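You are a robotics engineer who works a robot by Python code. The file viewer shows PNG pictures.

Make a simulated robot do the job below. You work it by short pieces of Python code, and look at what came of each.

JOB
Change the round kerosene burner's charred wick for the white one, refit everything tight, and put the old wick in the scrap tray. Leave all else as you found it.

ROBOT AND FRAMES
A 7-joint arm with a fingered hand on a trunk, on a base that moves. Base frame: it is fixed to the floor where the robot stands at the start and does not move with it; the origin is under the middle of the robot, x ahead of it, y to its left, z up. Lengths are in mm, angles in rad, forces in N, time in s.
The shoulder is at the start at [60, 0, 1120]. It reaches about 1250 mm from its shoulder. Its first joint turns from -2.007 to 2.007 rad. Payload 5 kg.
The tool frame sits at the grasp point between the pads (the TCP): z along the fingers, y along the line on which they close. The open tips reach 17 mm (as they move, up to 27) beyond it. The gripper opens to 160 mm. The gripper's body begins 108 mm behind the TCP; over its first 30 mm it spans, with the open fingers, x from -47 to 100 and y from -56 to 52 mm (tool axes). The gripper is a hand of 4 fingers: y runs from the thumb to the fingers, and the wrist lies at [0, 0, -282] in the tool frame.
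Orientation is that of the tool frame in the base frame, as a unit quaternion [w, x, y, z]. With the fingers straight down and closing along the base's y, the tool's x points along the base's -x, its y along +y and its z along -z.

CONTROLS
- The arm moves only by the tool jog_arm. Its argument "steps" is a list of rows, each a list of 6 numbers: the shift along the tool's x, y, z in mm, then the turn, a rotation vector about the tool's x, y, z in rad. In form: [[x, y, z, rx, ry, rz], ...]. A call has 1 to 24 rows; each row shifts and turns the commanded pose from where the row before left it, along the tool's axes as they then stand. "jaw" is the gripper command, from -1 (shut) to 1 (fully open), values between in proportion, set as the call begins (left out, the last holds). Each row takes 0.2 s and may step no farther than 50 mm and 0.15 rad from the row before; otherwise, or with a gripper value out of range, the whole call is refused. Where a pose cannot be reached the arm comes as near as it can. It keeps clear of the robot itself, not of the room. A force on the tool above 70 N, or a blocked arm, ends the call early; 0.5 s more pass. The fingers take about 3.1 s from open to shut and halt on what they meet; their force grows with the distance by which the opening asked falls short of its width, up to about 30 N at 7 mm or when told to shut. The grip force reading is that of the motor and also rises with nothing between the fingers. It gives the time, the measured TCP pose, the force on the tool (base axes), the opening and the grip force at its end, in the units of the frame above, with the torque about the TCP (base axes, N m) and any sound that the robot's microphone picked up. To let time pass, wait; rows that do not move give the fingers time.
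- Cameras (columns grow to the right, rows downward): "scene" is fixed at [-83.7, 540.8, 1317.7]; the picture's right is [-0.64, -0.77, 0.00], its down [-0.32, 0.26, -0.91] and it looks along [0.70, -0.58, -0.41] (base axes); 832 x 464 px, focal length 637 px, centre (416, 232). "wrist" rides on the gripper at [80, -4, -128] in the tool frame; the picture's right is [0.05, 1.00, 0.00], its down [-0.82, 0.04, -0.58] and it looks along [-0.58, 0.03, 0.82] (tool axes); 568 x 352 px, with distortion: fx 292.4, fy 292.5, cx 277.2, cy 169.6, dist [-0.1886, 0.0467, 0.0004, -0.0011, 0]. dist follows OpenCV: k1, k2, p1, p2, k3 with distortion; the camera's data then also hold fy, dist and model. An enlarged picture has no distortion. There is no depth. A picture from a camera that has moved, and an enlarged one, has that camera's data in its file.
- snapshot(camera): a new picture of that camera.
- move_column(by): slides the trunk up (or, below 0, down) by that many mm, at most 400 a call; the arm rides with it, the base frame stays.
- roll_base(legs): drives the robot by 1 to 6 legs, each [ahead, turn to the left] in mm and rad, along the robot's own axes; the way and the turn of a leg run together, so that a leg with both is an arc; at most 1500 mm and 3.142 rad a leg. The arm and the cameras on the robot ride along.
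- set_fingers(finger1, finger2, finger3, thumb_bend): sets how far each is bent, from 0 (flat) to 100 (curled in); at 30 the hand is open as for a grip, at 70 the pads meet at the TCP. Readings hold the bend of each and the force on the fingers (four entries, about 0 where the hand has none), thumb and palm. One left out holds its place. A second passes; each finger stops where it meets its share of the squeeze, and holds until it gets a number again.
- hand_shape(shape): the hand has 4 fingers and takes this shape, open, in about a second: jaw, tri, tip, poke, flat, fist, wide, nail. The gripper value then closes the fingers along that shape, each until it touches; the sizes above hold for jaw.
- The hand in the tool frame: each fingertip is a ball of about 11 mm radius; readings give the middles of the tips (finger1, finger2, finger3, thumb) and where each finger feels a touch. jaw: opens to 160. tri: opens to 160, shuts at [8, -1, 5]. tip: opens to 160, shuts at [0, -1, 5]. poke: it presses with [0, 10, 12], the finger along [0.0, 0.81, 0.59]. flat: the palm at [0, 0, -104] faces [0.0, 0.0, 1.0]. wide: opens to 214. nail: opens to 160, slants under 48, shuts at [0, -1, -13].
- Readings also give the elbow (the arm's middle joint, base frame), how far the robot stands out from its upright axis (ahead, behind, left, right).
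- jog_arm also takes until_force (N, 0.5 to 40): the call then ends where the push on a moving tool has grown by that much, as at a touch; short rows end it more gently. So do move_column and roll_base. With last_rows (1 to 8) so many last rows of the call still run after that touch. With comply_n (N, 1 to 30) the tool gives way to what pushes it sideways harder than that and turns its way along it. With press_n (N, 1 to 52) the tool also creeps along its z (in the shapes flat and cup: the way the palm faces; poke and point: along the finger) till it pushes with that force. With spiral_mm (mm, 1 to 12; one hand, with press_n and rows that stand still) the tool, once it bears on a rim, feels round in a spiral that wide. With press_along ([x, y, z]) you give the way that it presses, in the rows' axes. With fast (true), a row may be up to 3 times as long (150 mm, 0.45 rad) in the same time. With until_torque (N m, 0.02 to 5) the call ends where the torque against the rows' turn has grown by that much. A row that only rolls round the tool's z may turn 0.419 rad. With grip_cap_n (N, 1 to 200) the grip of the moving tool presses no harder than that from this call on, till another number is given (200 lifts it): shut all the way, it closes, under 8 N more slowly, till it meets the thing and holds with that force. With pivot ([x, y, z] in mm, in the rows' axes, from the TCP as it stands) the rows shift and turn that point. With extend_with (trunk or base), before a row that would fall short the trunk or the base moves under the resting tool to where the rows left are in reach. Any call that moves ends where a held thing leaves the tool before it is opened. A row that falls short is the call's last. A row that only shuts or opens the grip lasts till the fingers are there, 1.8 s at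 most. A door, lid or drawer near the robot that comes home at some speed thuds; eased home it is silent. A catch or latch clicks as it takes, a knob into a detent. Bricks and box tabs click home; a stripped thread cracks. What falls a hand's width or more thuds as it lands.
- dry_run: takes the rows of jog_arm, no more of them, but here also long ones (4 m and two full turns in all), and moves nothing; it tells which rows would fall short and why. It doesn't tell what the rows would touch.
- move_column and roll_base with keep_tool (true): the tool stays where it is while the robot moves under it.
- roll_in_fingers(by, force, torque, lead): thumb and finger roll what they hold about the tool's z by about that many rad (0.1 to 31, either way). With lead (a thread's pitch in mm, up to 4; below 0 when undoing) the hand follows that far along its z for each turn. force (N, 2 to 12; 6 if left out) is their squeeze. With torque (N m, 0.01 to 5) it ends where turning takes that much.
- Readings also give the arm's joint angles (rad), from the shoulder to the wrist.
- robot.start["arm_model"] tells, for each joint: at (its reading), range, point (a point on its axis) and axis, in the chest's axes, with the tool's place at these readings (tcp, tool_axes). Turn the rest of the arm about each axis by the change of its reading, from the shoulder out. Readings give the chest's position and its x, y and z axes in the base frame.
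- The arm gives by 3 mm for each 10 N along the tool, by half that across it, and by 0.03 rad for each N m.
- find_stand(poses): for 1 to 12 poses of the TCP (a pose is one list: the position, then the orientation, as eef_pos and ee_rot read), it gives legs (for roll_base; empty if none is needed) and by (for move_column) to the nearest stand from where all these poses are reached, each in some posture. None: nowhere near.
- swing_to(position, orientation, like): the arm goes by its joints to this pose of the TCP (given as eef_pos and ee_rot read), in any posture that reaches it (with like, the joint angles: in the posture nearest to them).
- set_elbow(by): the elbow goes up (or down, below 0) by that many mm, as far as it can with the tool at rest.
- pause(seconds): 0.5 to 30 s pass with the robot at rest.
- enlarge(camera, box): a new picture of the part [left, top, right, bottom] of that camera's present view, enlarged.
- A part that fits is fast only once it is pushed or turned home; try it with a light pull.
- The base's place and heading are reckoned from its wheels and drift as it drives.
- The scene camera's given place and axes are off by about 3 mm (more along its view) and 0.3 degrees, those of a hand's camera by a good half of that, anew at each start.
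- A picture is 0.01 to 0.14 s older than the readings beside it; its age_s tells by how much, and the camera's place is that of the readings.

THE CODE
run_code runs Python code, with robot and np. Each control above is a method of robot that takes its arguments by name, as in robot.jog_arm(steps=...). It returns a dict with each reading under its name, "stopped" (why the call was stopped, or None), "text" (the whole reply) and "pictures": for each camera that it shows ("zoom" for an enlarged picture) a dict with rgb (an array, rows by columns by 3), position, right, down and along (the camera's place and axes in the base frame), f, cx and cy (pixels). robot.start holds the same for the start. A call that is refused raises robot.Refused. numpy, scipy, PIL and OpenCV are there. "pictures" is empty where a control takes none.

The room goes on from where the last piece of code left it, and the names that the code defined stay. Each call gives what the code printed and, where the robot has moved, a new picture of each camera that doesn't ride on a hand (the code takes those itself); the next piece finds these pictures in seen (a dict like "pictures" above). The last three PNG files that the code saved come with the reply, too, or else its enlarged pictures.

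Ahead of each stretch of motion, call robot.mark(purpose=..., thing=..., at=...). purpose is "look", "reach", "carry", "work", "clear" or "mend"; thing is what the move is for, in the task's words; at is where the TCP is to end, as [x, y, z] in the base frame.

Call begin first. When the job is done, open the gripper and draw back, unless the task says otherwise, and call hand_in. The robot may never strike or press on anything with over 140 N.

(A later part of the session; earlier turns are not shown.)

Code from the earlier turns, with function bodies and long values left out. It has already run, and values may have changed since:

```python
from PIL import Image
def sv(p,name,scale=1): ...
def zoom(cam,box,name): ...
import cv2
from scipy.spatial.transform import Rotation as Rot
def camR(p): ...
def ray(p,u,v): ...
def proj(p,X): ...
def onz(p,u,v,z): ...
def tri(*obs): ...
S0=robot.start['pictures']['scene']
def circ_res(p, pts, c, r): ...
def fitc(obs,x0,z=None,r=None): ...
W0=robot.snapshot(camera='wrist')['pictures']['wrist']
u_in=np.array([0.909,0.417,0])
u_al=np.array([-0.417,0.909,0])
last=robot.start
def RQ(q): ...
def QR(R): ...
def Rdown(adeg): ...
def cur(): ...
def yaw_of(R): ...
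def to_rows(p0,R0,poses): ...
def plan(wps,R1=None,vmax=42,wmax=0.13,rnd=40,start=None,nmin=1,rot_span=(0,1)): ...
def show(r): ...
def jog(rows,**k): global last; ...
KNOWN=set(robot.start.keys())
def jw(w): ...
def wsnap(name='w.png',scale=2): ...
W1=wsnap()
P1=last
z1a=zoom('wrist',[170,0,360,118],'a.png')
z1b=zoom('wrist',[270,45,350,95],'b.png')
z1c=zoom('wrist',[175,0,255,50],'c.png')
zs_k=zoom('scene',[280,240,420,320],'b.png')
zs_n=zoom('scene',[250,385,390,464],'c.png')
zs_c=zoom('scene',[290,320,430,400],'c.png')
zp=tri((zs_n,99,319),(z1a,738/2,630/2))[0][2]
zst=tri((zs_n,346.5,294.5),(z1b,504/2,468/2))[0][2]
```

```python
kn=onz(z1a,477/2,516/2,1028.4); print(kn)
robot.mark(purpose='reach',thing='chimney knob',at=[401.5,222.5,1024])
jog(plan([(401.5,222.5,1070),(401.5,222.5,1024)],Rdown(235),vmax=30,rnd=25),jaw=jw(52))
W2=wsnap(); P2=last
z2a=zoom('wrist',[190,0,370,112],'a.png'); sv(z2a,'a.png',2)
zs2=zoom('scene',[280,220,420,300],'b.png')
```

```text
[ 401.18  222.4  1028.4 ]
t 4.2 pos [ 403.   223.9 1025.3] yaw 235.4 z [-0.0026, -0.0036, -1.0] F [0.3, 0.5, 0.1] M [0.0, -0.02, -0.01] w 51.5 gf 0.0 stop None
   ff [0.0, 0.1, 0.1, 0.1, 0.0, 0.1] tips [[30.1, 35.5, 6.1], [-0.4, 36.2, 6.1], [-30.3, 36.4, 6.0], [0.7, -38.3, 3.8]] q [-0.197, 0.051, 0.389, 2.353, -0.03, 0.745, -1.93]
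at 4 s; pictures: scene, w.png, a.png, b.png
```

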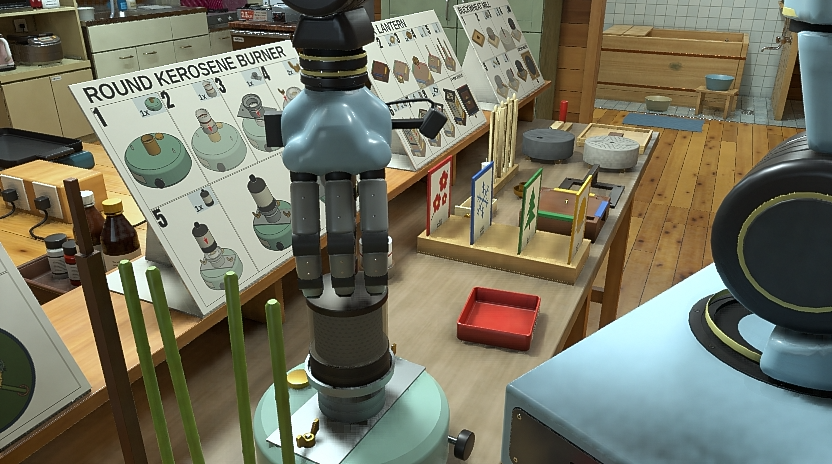

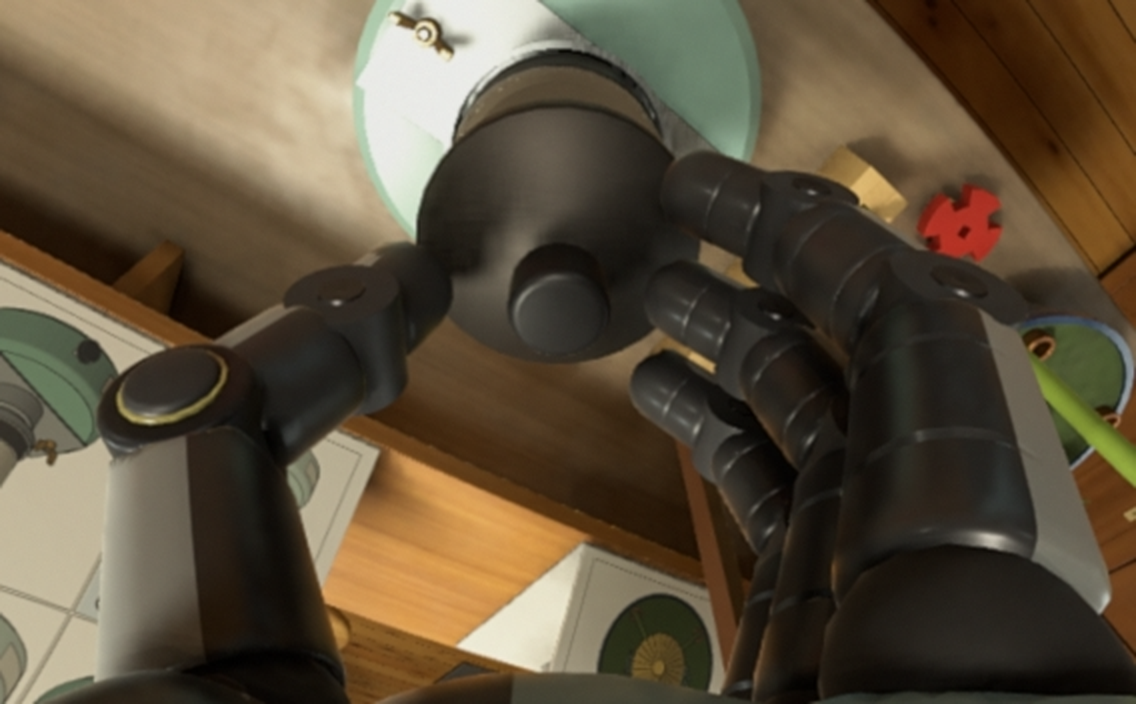

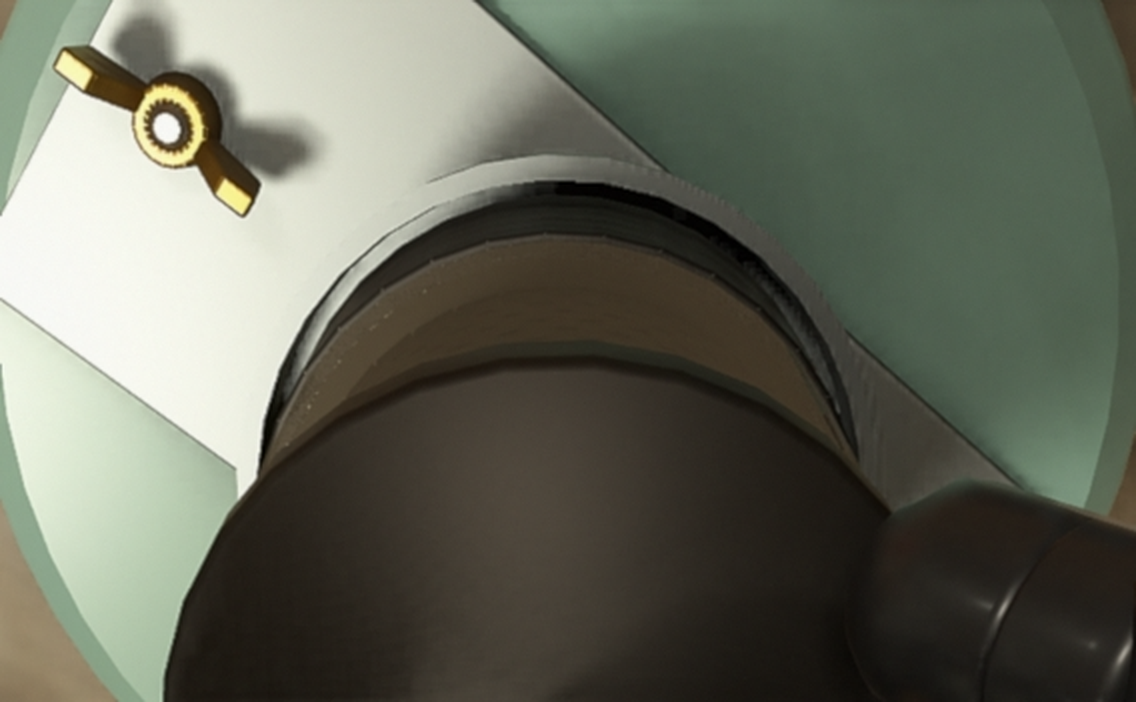

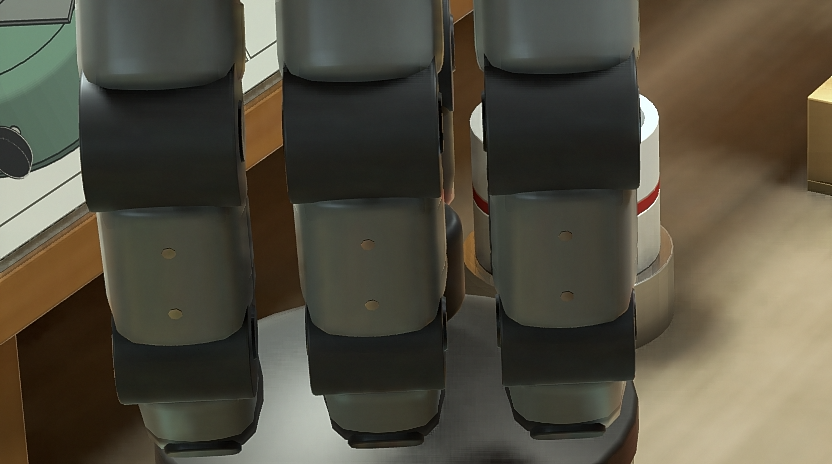

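```python
z2k=zoom('wrist',[180,95,380,219],'a.png')
p,R=cur()
def T2B(x,r=None):
    r=r or last; return np.array(r['eef_pos'])+np.array(x,float)@RQ(r['ee_rot']).T
def B2T(X,r=None):
    r=r or last; return (np.array(X,float)-np.array(r['eef_pos']))@RQ(r['ee_rot'])
def draw(p,name,pts=(),circs=(),lines=(),scale=2):
    im=cv2.resize(np.ascontiguousarray(p['rgb']).astype('uint8'),None,fx=scale,fy=scale,interpolation=cv2.INTER_CUBIC)
    def px(X): return proj(p,X)*scale+(scale-1)/2*0
    for X in pts:
        u,v=px(X)[0]; cv2.drawMarker(im,(int(round(u)),int(round(v))),(255,0,0),cv2.MARKER_CROSS,12,1)
    for c in circs:
        th=np.linspace(0,2*np.pi,90); Q=px(np.c_[c[0]+c[3]*np.cos(th),c[1]+c[3]*np.sin(th),np.full(90,c[2])])
        for q in Q: cv2.circle(im,(int(round(q[0])),int(round(q[1]))),1,(0,255,255),-1)
    for l in lines:
        Q=px(l); cv2.polylines(im,[np.round(Q).astype(np.int32)],False,(255,0,255),1)
    Image.fromarray(im).save(name)
draw(z2k,'a.png',pts=[T2B(t) for t in last['fingertips']]+[kn],circs=[[*kn,13]])
print(B2T(kn))
print(tri((z1a,477/2,516/2),(W2,558/2,312/2)))
print(tri((z1c,486/2,101/2),(z2a,166/2,127/2)))
```

```text
[ 2.28  0.65 -3.09]
(array([ 401.68,  222.31, 1028.55]), [0.53, 0.53])
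(array([429.25, 148.65, 860.26]), [0.34, 0.34])
at 4 s; pictures: a.png
```

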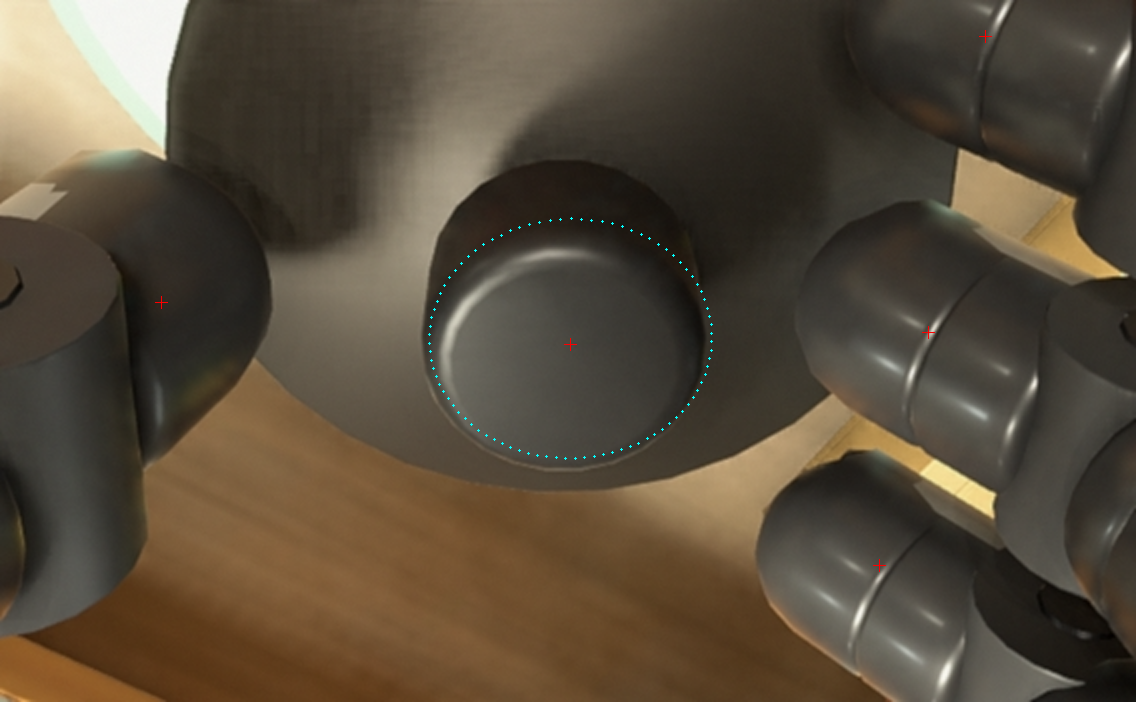

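```python
def TB(si,sa,z): return u_in*si+u_al*sa+np.array([0,0,z])
def line(dp,n,R1=None):
    p,R=cur(); R1=R if R1 is None else R1; rv=Rot.from_matrix(R.T@R1).as_rotvec()
    return to_rows(p,R,[(p+np.array(dp,float)*k/n,R@Rot.from_rotvec(rv*k/n).as_matrix()) for k in range(1,n+1)])
Z6=[0.]*6
jog([[1.2,0.8,0.8,0,0,0]]+[Z6]*6,jaw=-1,grip_cap_n=20)
G_ch=last
robot.mark(purpose='carry',thing='chimney',at=TB(560,-150,912).tolist())
jog(line([0,0,20],5),until_force=12)
```

```text
t 6.1 pos [ 402.2  222.  1024.6] yaw 235.3 z [-0.0008, -0.0027, -1.0] F [1.4, -0.2, 1.6] M [0.01, 0.01, -0.02] w 14.1 gf 0.0 stop None
   ff [0.0, 0.4, 0.1, 0.1, 1.2, 0.1] tips [[29.7, 12.0, 5.9], [-0.3, 24.4, 7.2], [-29.7, 12.2, 5.5], [-0.3, -22.9, 5.3]] q [-0.197, 0.047, 0.389, 2.354, -0.028, 0.745, -1.929]
   >> ['mean force: [-0.02, 0.21, 0.11]', 'touch: [-, [-1.2, 15.0, 6.7], -, [0.5, -11.5, 5.4]]']
t 7.5 pos [ 402.8  221.6 1043.6] yaw 235.3 z [-0.0063, 0.0035, -1.0] F [-1.1, -0.1, -3.1] M [-0.04, 0.02, 0.02] w 8.4 gf 20.1 stop None
   ff [0.0, 10.7, 0.0, 0.1, 10.2, 0.0] tips [[30.0, -0.8, 1.9], [-0.2, 27.3, 8.2], [-29.8, 0.0, 2.4], [0.2, -15.1, 3.1]] q [-0.19, 0.017, 0.386, 2.334, 0.0, 0.796, -1.962]
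   >> ['touch: [-, [0.5, 18.6, 8.3], -, [-0.3, -6.1, 6.3]]']
at 8 s; pictures: scene
```

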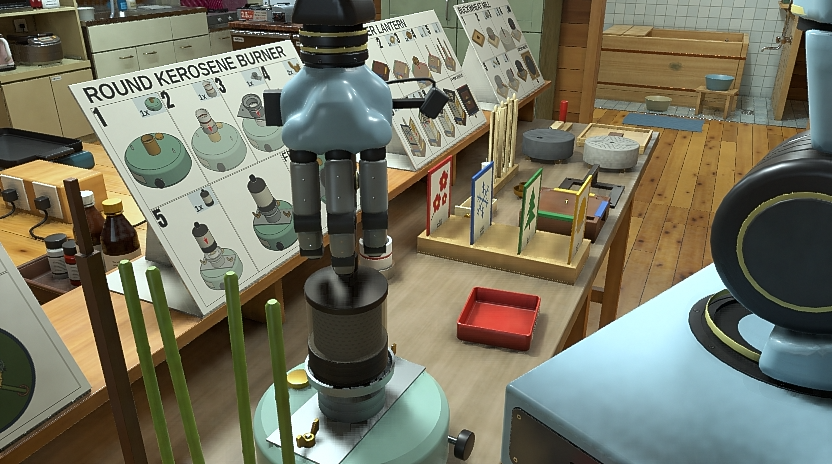

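```python
W3=wsnap()
zoom('scene',[250,230,450,440],'b.png')
print(last['text'])
```

```text
time: 7.5
eef_pos: [402.8, 221.6, 1043.6]
ee_rot: [-0.002, -0.464, 0.886, 0.003]
wrist_force: [-1.1, -0.1, -3.1]
moment: [-0.04, 0.02, 0.02]
grip_width: 8.4
grasp_force: 20.1
shape: jaw
bend: [74.0, 61.0, 74.0, 68.0]
finger forces: [0.0, 10.7, 0.0, 0.1, 10.2, 0.0]
fingertips: [[30.0, -0.8, 1.9], [-0.2, 27.3, 8.2], [-29.8, 0.0, 2.4], [0.2, -15.1, 3.1]]
touch: [-, [0.5, 18.6, 8.3], -, [-0.3, -6.1, 6.3]]
joint angles: [-0.19, 0.017, 0.386, 2.334, 0.0, 0.796, -1.962]
elbow: [106.6, 25.5, 1615.6]
joints allow a turn about the tool's z of: [4.887, -1.047]
trunk travel left (down, up): [-475.0, 515.0]
robot x, y, heading: [4.3, 0.2, -0.002]
stands out: [473.0, 310.0, 350.0, 350.0]
chest position: [0.6, 0.6, 1119.5]
chest axes: [[1.0, 0.0, -0.0003], [0.0, 1.0, -0.0001], [0.0003, 0.0001, 1.0]]
at 8 s; pictures: w.png, b.png
```

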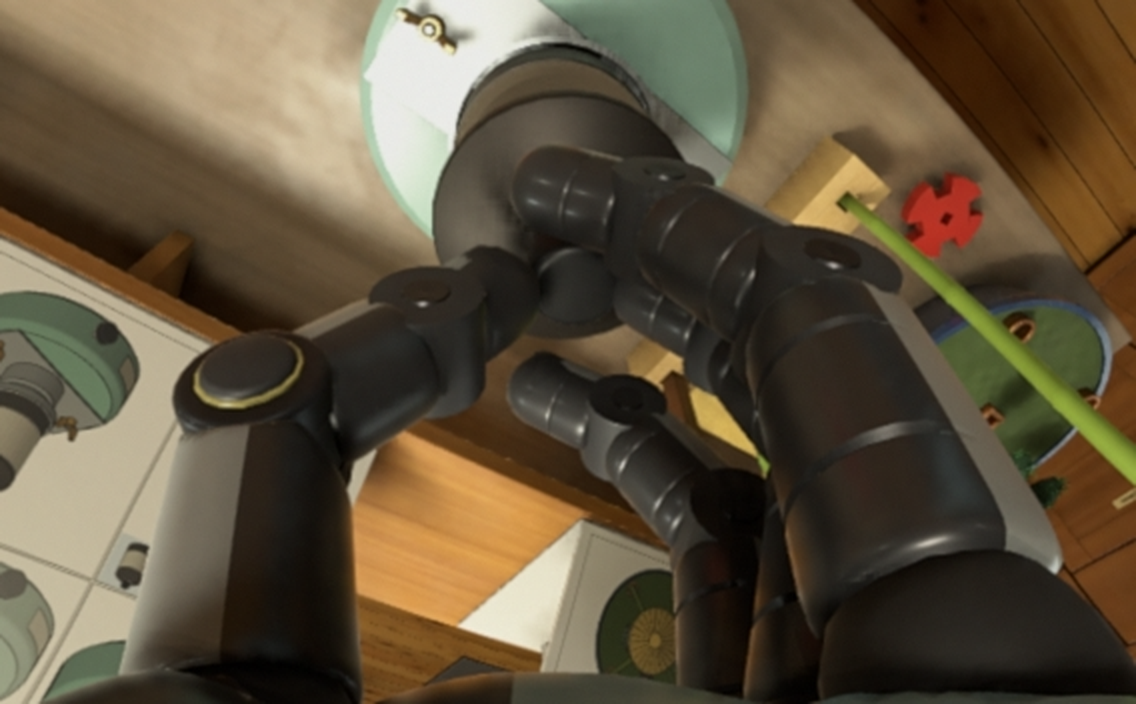

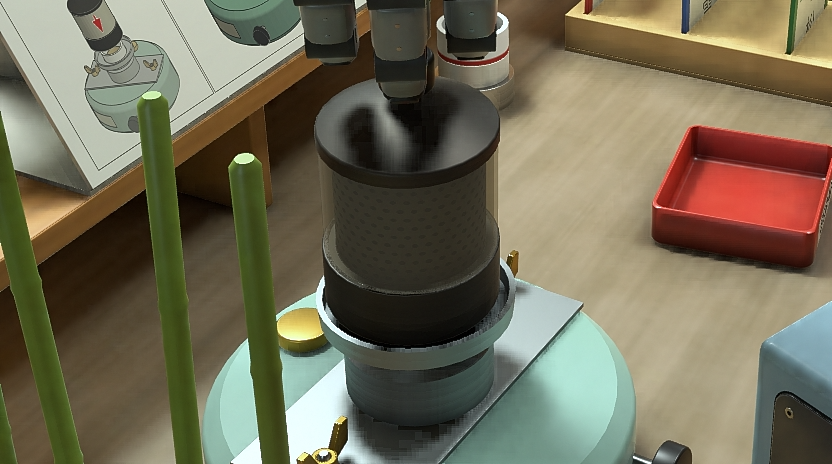

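```python
robot.mark(purpose='mend',thing='chimney',at=[402,222,1023])
jog([[0,-2.5,2,0,0,0]]*2+[[0,0,2,0,0,0]]*5,until_force=3)
W3=wsnap()
zoom('scene',[250,230,450,440],'b.png');
```

```text
t 8.8 pos [ 408.   221.5 1042. ] yaw 235.3 z [-0.0072, 0.0008, -1.0] F [-0.1, -0.1, -0.4] M [-0.05, -0.06, -0.02] w 7.3 gf 20.3 stop stopped in row 4: the force on the tool changed by as much as was asked; the commanded pose now lies on the row's line, as far along as the tool got
   ff [0.1, 11.0, 0.0, 0.0, 10.6, 0.1] tips [[30.3, -0.7, 1.9], [-0.2, 27.3, 8.2], [-30.1, -1.9, 1.6], [0.1, -13.7, 2.4]] q [-0.187, 0.026, 0.38, 2.332, -0.007, 0.789, -1.963]
   >> ['touch: [-, [0.3, 19.1, 7.7], -, [-0.2, -6.2, 7.9]]', "stopped in row 4: the force on the tool changed by as much as was asked; the commanded pose now lies on the row's line, as far along as the tool got"]
at 9 s; pictures: scene, w.png, b.png
```

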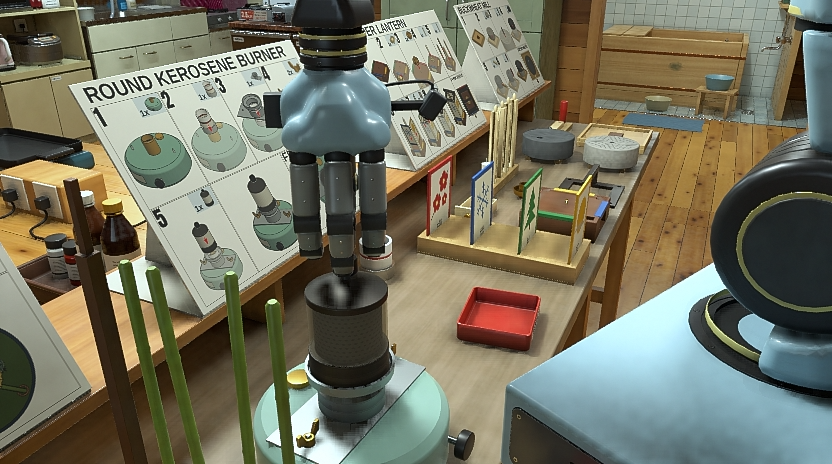

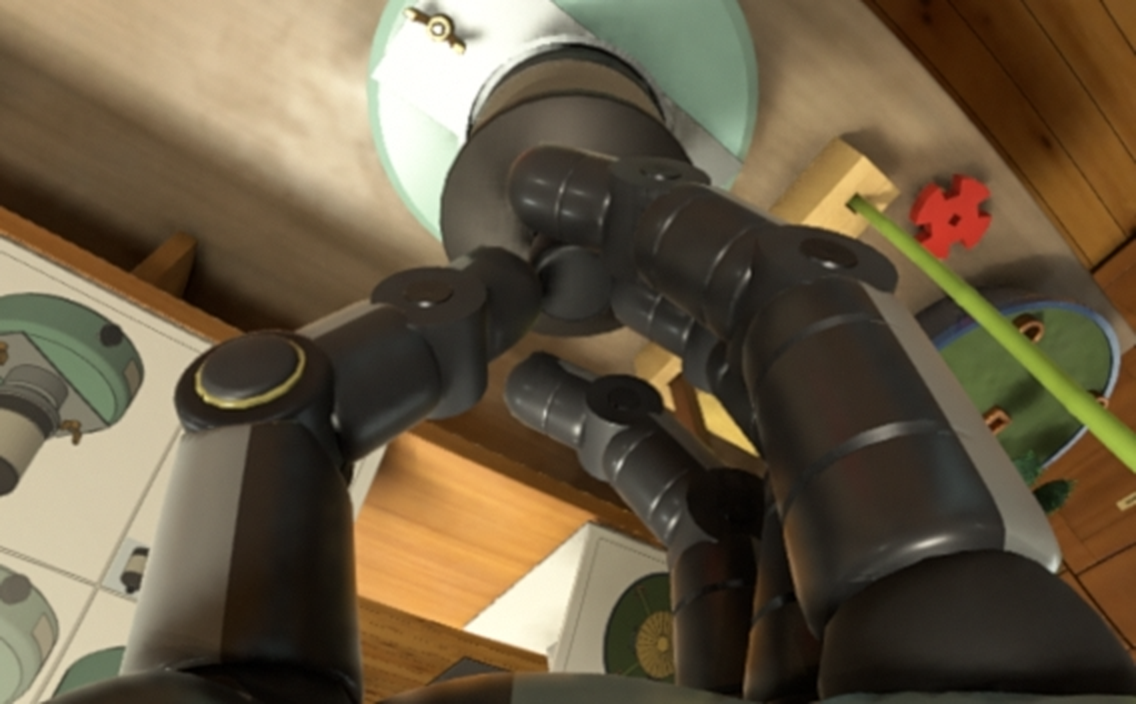

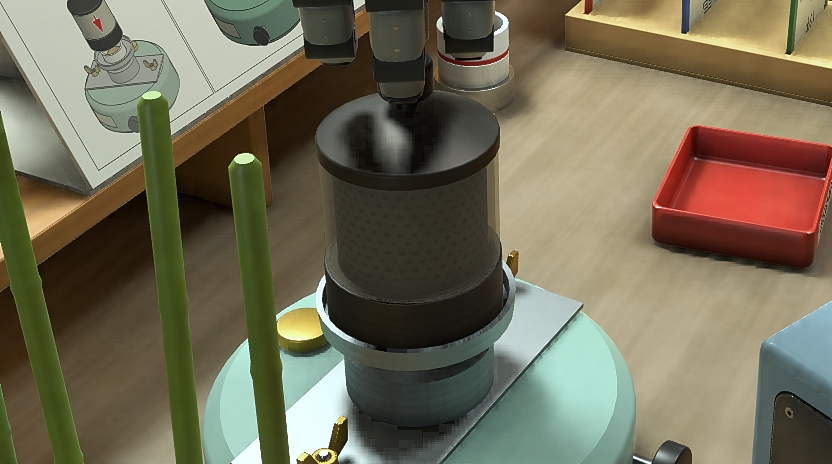

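```python
jog([[0,0,1.5,0,0,0]]*5,until_force=4)
def cmpz(p,name):
    sv(p,name)
zs3=zoom('scene',[280,240,420,320],'b.png');
zs4=zoom('scene',[290,320,430,400],'c.png');
```

```text
t 9.9 pos [ 406.6  220.9 1039.4] yaw 235.3 z [-0.0072, 0.0008, -1.0] F [-0.1, 0.3, 0.1] M [-0.05, -0.08, -0.01] w 7.3 gf 20.4 stop stopped in row 3: the force on the tool changed by as much as was asked; the commanded pose now lies on the row's line, as far along as the tool got
   ff [0.1, 11.0, 0.0, 0.0, 10.7, 0.0] tips [[30.3, -0.7, 1.9], [0.3, 26.1, 7.8], [-30.1, -1.9, 1.6], [0.1, -13.7, 2.4]] q [-0.187, 0.026, 0.38, 2.332, -0.007, 0.789, -1.963]
   >> ['touch: [-, [-0.1, 19.2, 8.0], -, [-0.1, -6.2, 8.0]]', "stopped in row 3: the force on the tool changed by as much as was asked; the commanded pose now lies on the row's line, as far along as the tool got"]
at 10 s; pictures: scene, b.png, c.png
```

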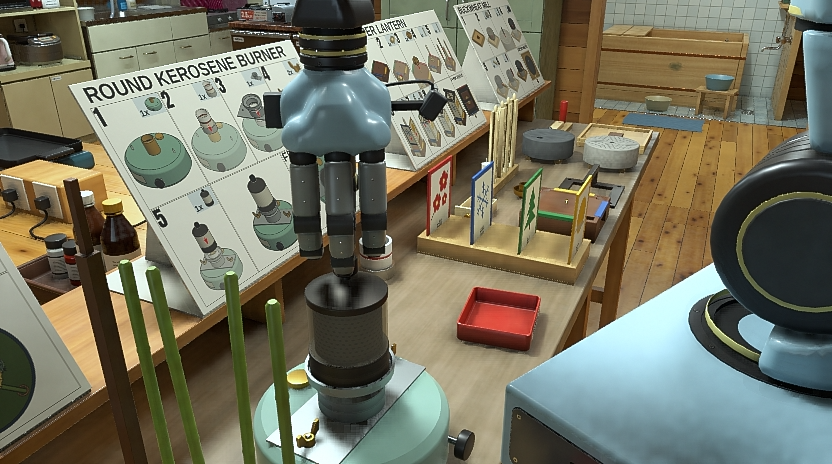

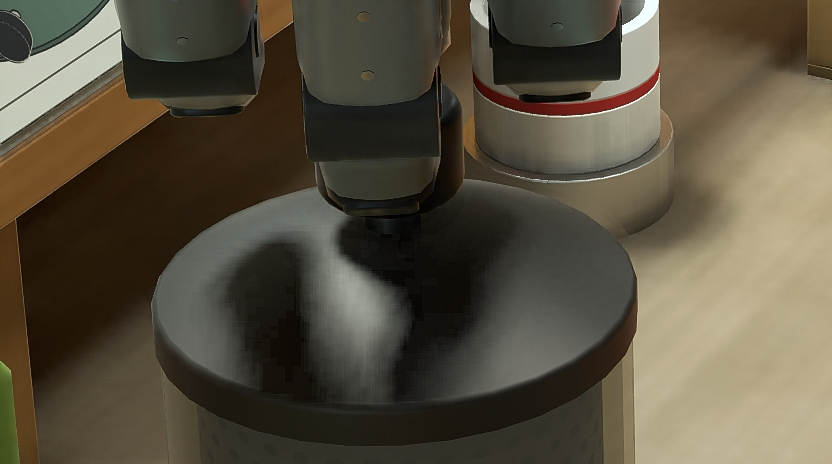

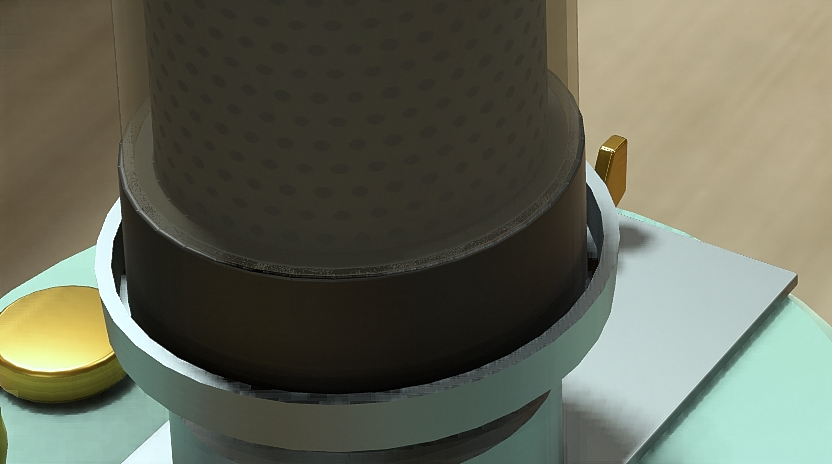

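```python
AM=robot.start['arm_model']
def fk(r):
    q=np.array(r['joint angles'])-np.array(AM['at']); p=np.array(AM['tcp'],float); R=np.array(AM['tool_axes'],float).T
    for i in range(6,-1,-1):
        a=np.array(AM['axis'][i]); a=a/np.linalg.norm(a); Ri=Rot.from_rotvec(a*q[i]).as_matrix(); o=np.array(AM['point'][i])
        p=o+Ri@(p-o); R=Ri@R
    C=np.array(r['chest axes']).T
    return np.array(r['chest position'])+C@p, C@R
for r in (robot.start,P1,P2,G_ch,last): print(fk(r)[0],r['eef_pos'],np.array(r['eef_pos'])-fk(r)[0],r['chest position'],Rot.from_matrix(fk(r)[1].T@RQ(r['ee_rot'])).as_rotvec()*1000)
zs5=zoom('scene',[280,220,420,300],'b.png')
tips=[T2B(t) for t in last['fingertips']]
def sph(p,X,r):
    d=X-np.array(p['position']); d/=np.linalg.norm(d); a=np.cross(d,[0,0.1,1]); a/=np.linalg.norm(a); b=np.cross(d,a); th=np.linspace(0,2*np.pi,50)
    return X+r*(np.outer(np.cos(th),a)+np.outer(np.sin(th),b))
draw(zs5,'b.png',pts=tips+[kn],lines=[sph(zs5,t,11) for t in tips],scale=1.5)
z3k=zoom('wrist',[200,60,380,230],'a.png')
draw(z3k,'a.png',pts=tips+[kn],lines=[sph(z3k,t,11) for t in tips],circs=[[*kn,13]])
```

```text
[ 619.39  156.56 1078.21] [618.8, 156.3, 1079.4] [-0.59 -0.26  1.19] [0.4, 0.6, 1119.5] [ 1.4   0.95 -0.76]
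[ 383.46  240.27 1124.14] [382.5, 240.0, 1123.7] [-0.96 -0.27 -0.44] [0.2, 0.7, 1119.5] [1.11 0.18 1.3 ]
[ 403.2   223.34 1023.72] [403.0, 223.9, 1025.3] [-0.2   0.56  1.58] [0.3, 0.7, 1119.5] [ 0.23  1.   -0.73]
[ 402.97  223.28 1024.88] [402.2, 222.0, 1024.6] [-0.77 -1.28 -0.28] [0.4, 0.6, 1119.5] [ 0.15  1.67 -0.59]
[ 407.1   220.62 1040.56] [406.6, 220.9, 1039.4] [-0.5   0.28 -1.16] [0.3, 0.7, 1119.5] [-0.66  2.04 -0.85]
at 10 s; pictures: b.png, a.png
```

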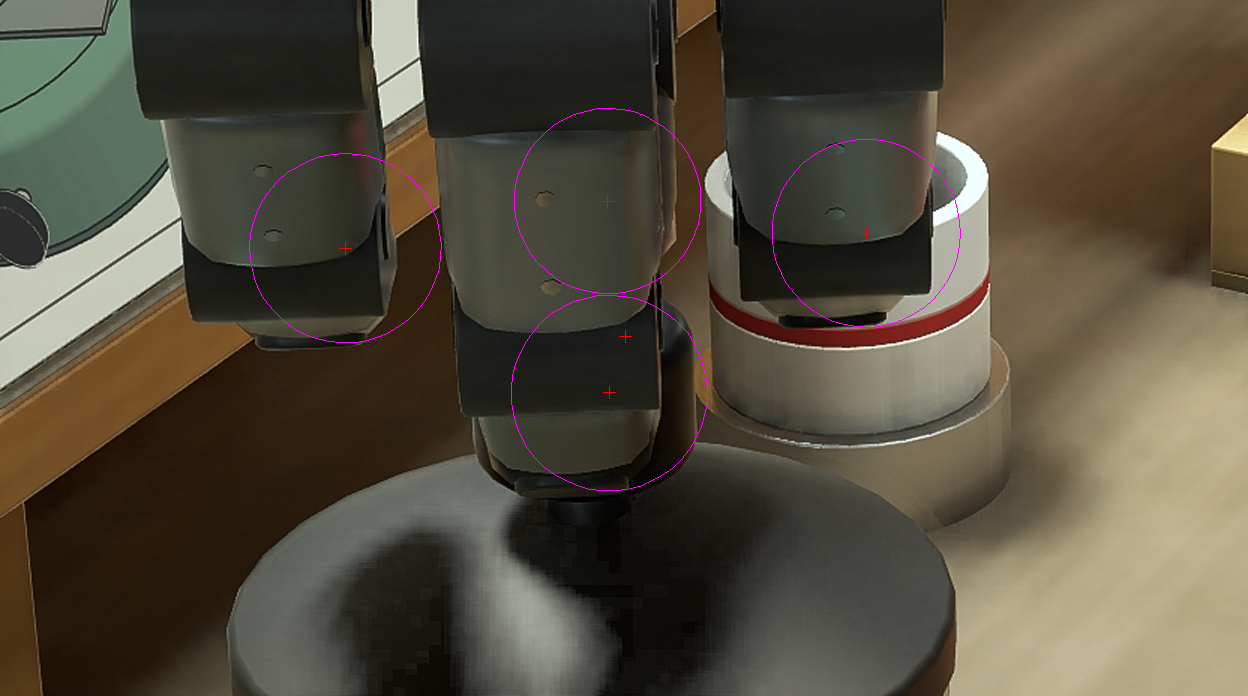

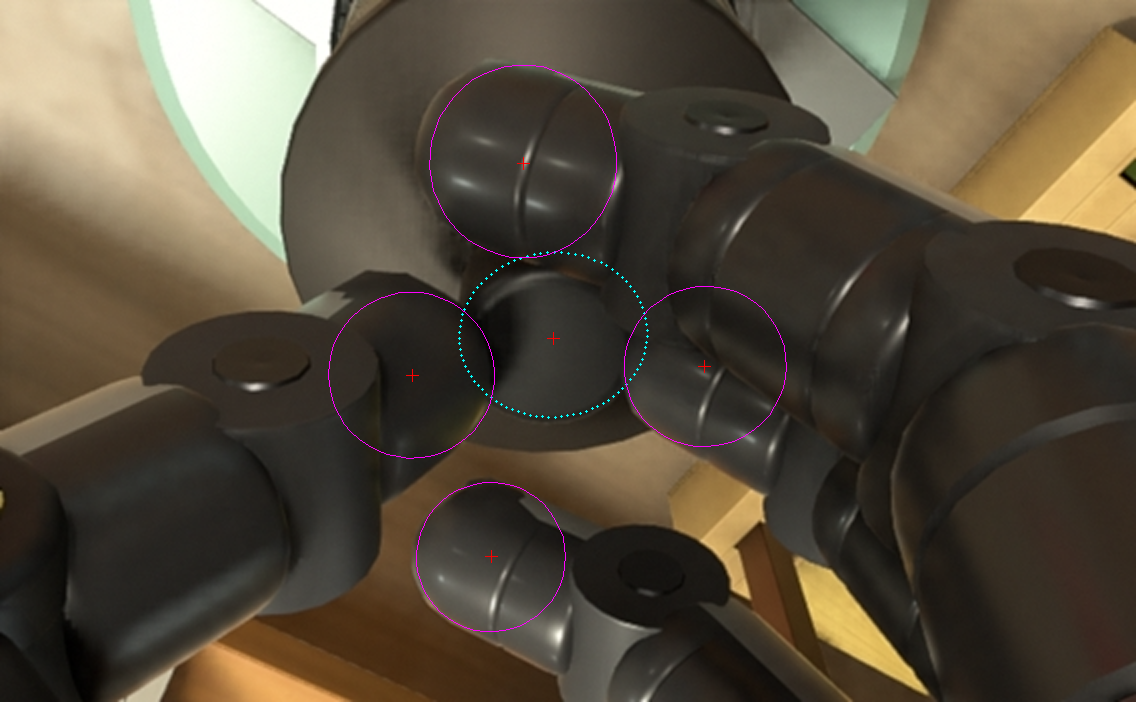

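```python
def best(r):
    pf,Rf=fk(r); p=0.7*pf+0.3*np.array(r['eef_pos']); Rm=RQ(r['ee_rot'])
    R=Rf@Rot.from_rotvec(0.5*Rot.from_matrix(Rf.T@Rm).as_rotvec()).as_matrix(); return p,R
def cur(): return best(last)
def do(fn,**k):
    global last
    last=getattr(robot,fn)(**k); show(last)
    extra=[l for l in last['text'].split('\n') if l.split(':')[0] not in KNOWN]
    if extra: print('   >>',extra)
    return last
for Wp,r in ((W0,robot.start),(W1,P1),(W2,P2)):
    R=RQ(r['ee_rot']); print((Wp['position']-np.array(r['eef_pos']))@R, np.round(camR(Wp)@R,4).tolist())
do('hand_shape',shape='tip')
S_tip=robot.snapshot(camera='scene')['pictures']['scene']; sv(S_tip,'a.png')
robot.mark(purpose='reach',thing='chimney knob',at=[402,222.5,1026])
jog(plan([(402.3,222.7,1026)],Rdown(235),nmin=4)+[Z6]*6,jaw=jw(40))
W4=wsnap()
```

```text
[  81.6    -6.06 -127.69] [[0.0523, 0.9986, -0.0036], [-0.8153, 0.0406, -0.5777], [-0.5767, 0.0331, 0.8163]]
[  79.88   -4.98 -128.71] [[0.0534, 0.9986, -0.0008], [-0.8163, 0.0432, -0.5761], [-0.5752, 0.0314, 0.8174]]
[  81.37   -5.38 -127.44] [[0.0508, 0.9987, -0.0012], [-0.8144, 0.0407, -0.5788], [-0.5781, 0.0304, 0.8154]]
t 10.8 pos [ 407.2  220.7 1039.2] yaw 235.3 z [-0.0073, 0.0052, -1.0] F [1.3, -0.1, 0.3] M [0.0, 0.01, -0.01] w 159.2 gf 0.1 stop None
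   ff [0.0, 0.1, 0.0, 0.0, 0.1, 0.0] tips [[30.2, 113.7, -6.4], [-0.3, 85.8, 8.5], [-29.6, 114.7, -6.1], [0.3, -85.5, 7.3]] q [-0.185, 0.03, 0.38, 2.332, -0.005, 0.787, -1.967]
t 13.3 pos [ 401.8  223.  1027.9] yaw 234.9 z [0.0018, -0.0036, -1.0] F [0.2, 0.5, 0.1] M [0.01, -0.02, -0.01] w 45.2 gf 0.1 stop None
   ff [0.0, 0.0, 0.0, 0.0, 0.0, 0.0] tips [[30.3, 124.5, -15.1], [0.1, 30.4, 6.4], [-30.4, 125.7, -14.9], [0.3, -38.9, 5.2]] q [-0.197, 0.04, 0.387, 2.353, -0.024, 0.752, -1.923]
   >> ['mean force: [0.08, -0.1, -0.15]']
at 13 s; pictures: scene, a.png, w.png
```

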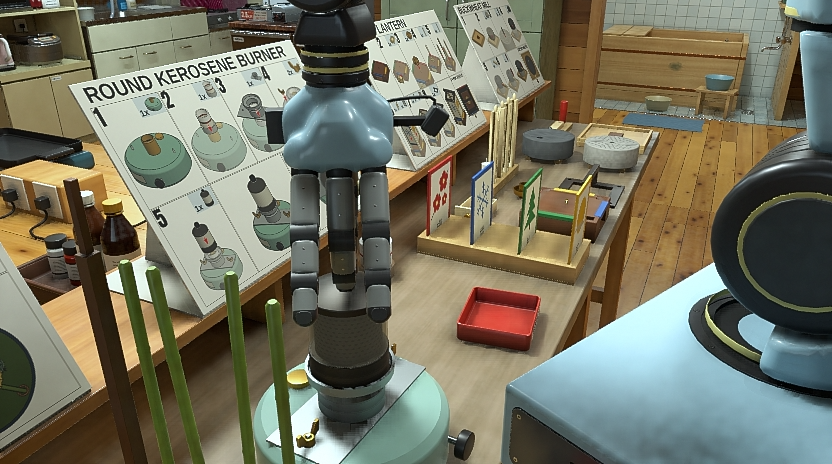

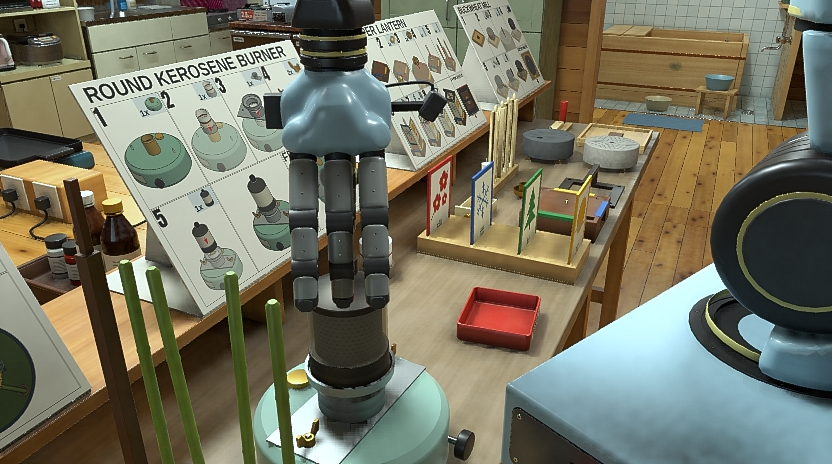

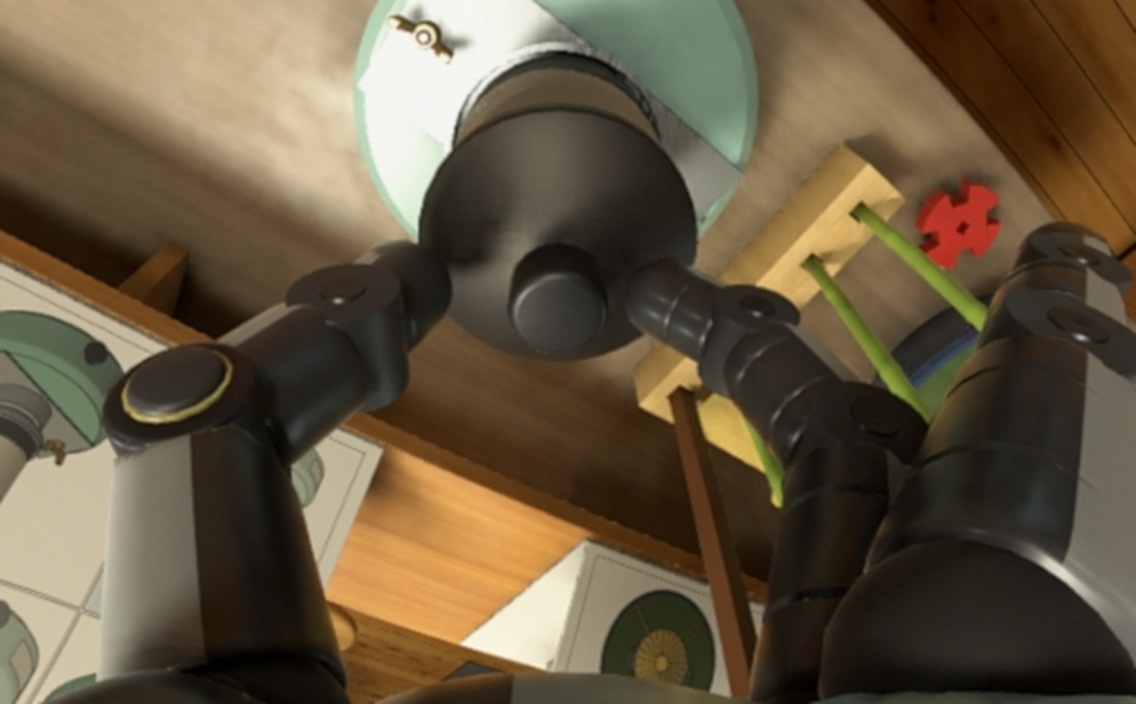

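```python
P4=last
for Wp,r in ((W0,robot.start),(W1,P1),(W2,P2),(W4,P4)):
    p,R=fk(r); print((Wp['position']-p)@R, np.round(camR(Wp)@R,4).tolist())
r2=robot.snapshot(camera='wrist'); print(r2.keys(), r2.get('eef_pos'), r2['pictures']['wrist']['position'], W4['position'])
print(cur()[0])
jog([[0,3,1.5,0,0,0]],jaw=jw(32))
jog([Z6],jaw=-1,grip_cap_n=25)
```

```text
[  82.06   -6.2  -128.97] [[0.053, 0.9986, -0.0023], [-0.8158, 0.042, -0.5768], [-0.5759, 0.0324, 0.8169]]
[  80.63   -4.11 -128.29] [[0.0521, 0.9986, 0.0003], [-0.8164, 0.0428, -0.5759], [-0.5751, 0.0297, 0.8175]]
[  80.9    -4.93 -129.1 ] [[0.0515, 0.9987, -0.001], [-0.815, 0.0415, -0.578], [-0.5772, 0.0306, 0.816]]
[  81.17   -4.75 -128.15] [[0.0552, 0.9985, 0.0007], [-0.8164, 0.0455, -0.5757], [-0.5749, 0.0313, 0.8177]]
dict_keys(['stopped', 'text', 'taken', 'pictures']) None [ 359.2  153.9 1156.1] [ 359.2  153.9 1156.1]
[ 402.2   222.77 1027.89]
t 14.0 pos [ 399.8  224.7 1026.9] yaw 234.9 z [0.0018, -0.0036, -1.0] F [-0.3, -1.0, -0.3] M [-0.03, 0.03, -0.03] w 34.5 gf 0.1 stop None
   ff [0.1, 0.0, 0.1, 0.1, 0.0, 0.0] tips [[29.4, 121.6, -11.4], [-0.1, 26.4, 6.0], [-30.1, 122.4, -11.9], [0.2, -30.6, 4.2]] q [-0.202, 0.042, 0.391, 2.356, -0.026, 0.749, -1.915]
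t 16.3 pos [ 399.   224.4 1025.4] yaw 234.9 z [-0.0009, -0.0027, -1.0] F [-1.0, -0.1, 0.5] M [-0.01, 0.06, 0.01] w 23.8 gf 25.0 stop None
   ff [0.0, 21.2, 0.0, 0.0, 21.2, 0.0] tips [[29.7, 99.4, 2.8], [-0.5, 19.8, 4.7], [-28.9, 96.8, 4.6], [-0.4, -21.8, 2.7]] q [-0.201, 0.044, 0.391, 2.356, -0.024, 0.747, -1.918]
   >> ['mean force: [-0.16, -0.21, -0.08]', 'touch: [-, [0.3, 13.2, 5.1], -, [-0.2, -13.1, 2.5]]']
at 16 s; pictures: scene
```

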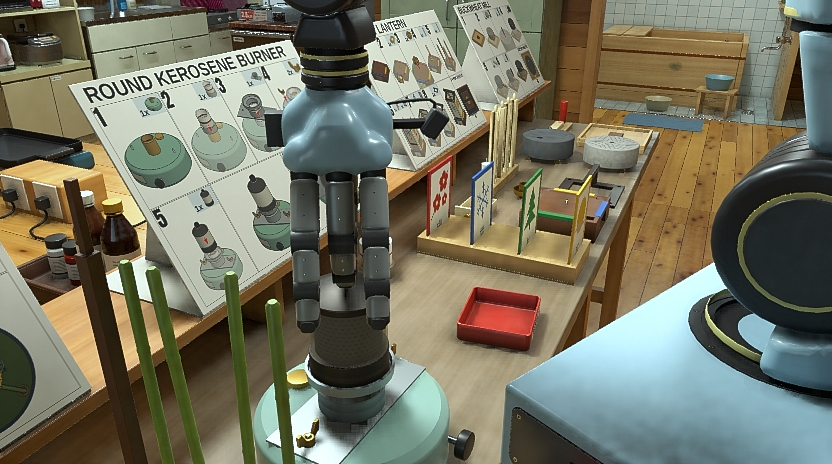

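```python
G_ch=last; Gp,GR=cur(); print(Gp)
CH=TB(560,-150,0)
robot.mark(purpose='carry',thing='chimney',at=[CH[0],CH[1],912])
jog(line([0,0,5],1)+line([0,0,10],1)+line([0,0,15],1)+line([0,0,15],1)+line([0,0,10],1))
zs6=zoom('scene',[260,200,440,440],'b.png')
W5=wsnap(); P5=last
```

```text
[ 399.69  224.94 1025.34]
t 18.3 pos [ 399.1  224.  1081.3] yaw 234.9 z [-0.0009, -0.0027, -1.0] F [0.5, 0.0, -3.9] M [-0.04, 0.01, -0.03] w 23.5 gf 25.0 stop None
   ff [0.1, 21.2, 0.1, 0.1, 21.3, 0.1] tips [[29.6, 95.0, 5.4], [-0.5, 19.8, 4.7], [-30.6, 95.0, 5.4], [-0.4, -21.8, 2.7]] q [-0.194, -0.045, 0.382, 2.295, 0.019, 0.89, -1.965]
   >> ['touch: [-, [0.2, 12.8, 4.3], -, [0.1, -12.6, 3.3]]']
at 18 s; pictures: scene, b.png, w.png
```

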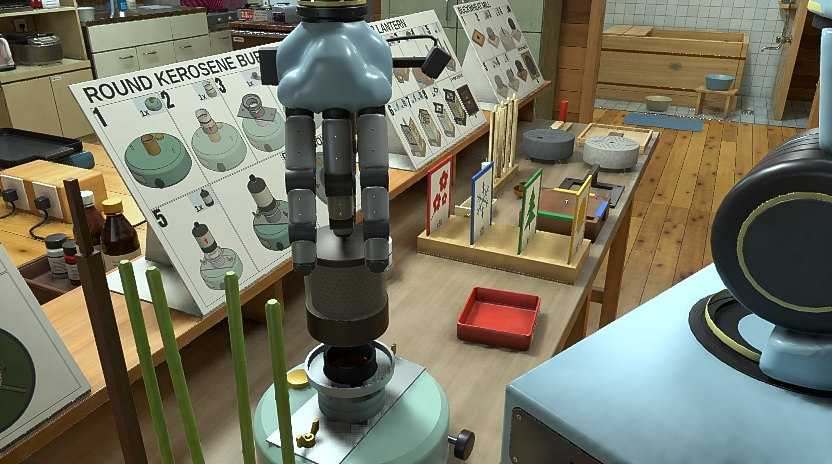

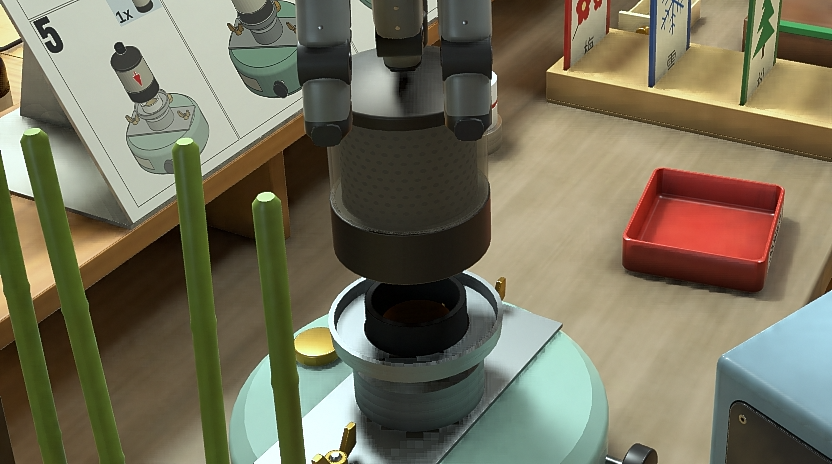

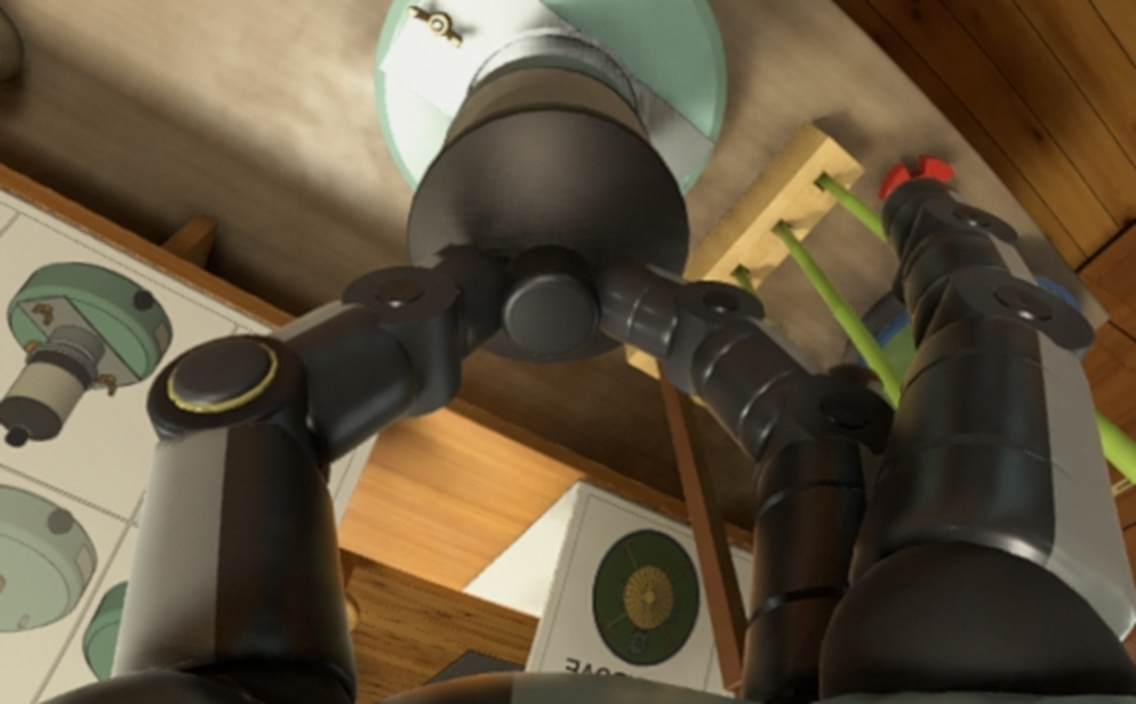

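```python
AX=np.array([401.8,223.0])
def zfront(p,u,v,r,ax=None,back=False):
    ax=AX if ax is None else ax
    o,d=ray(p,u,v); h=np.linalg.norm(ax-o[:2])+(r if back else -r); t=h/np.linalg.norm(d[:2]); return o[2]+t*d[2]
print('chimney bottom',zfront(zs6,413,285,42),'tcp',cur()[0])
zs7=zoom('scene',[285,325,425,405],'b.png')
```

```text
chimney bottom 950.2589267949783 tcp [ 399.59  224.78 1081.22]
at 18 s; pictures: b.png
```

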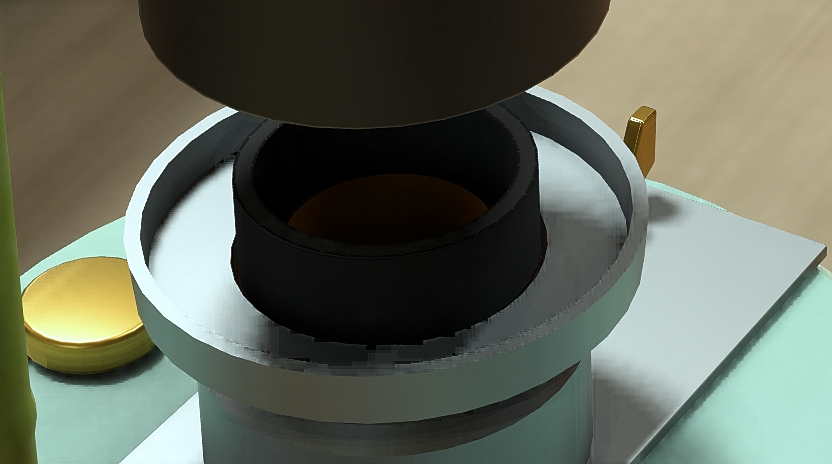

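```python
robot.mark(purpose='carry',thing='chimney',at=[CH[0],CH[1],917])
jog(plan([(CH[0]-10,CH[1]+7,1078),(CH[0],CH[1],932)],Rdown(205),vmax=34,rnd=70,rot_span=(0,0.8)))
W6=wsnap(); P6=last
jog(line([0,0,-26],10),until_force=3)
print(cur()[0])
zs8=zoom('scene',[240,200,440,380],'b.png')
```

```text
t 21.2 pos [570.8  96.2 932.9] yaw 205.0 z [0.0063, -0.0007, -1.0] F [0.3, -0.1, -2.8] M [-0.01, -0.05, 0.02] w 23.5 gf 25.0 stop None
   ff [0.1, 21.3, 0.0, 0.0, 21.1, 0.0] tips [[29.6, 95.0, 5.4], [-0.5, 19.8, 4.7], [-30.6, 95.0, 5.4], [-0.4, -21.8, 2.7]] q [-0.049, 0.377, 0.161, 2.166, -0.106, 0.6, -1.719]
   >> ['touch: [-, [0.6, 13.6, 5.0], -, [-0.8, -12.8, 3.4]]']
t 23.9 pos [571.4  96.3 909.2] yaw 205.0 z [0.0063, -0.0007, -1.0] F [0.2, -0.3, -2.4] M [0.02, 0.02, -0.01] w 23.5 gf 25.0 stop stopped in row 10: the force on the tool changed by as much as was asked; the commanded pose now lies on the row's line, as far along as the tool got
   ff [0.0, 21.8, 0.0, 0.0, 22.0, 0.0] tips [[29.6, 95.0, 5.4], [-0.5, 19.8, 4.7], [-30.6, 95.0, 5.4], [-0.4, -21.8, 2.7]] q [-0.054, 0.417, 0.154, 2.173, -0.122, 0.552, -1.707]
   >> ['touch: [-, [0.2, 11.3, 5.0], -, [0.3, -13.7, 2.7]]', "stopped in row 10: the force on the tool changed by as much as was asked; the commanded pose now lies on the row's line, as far along as the tool got"]
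[572.67  96.67 909.09]
at 24 s; pictures: scene, w.png, b.png
```

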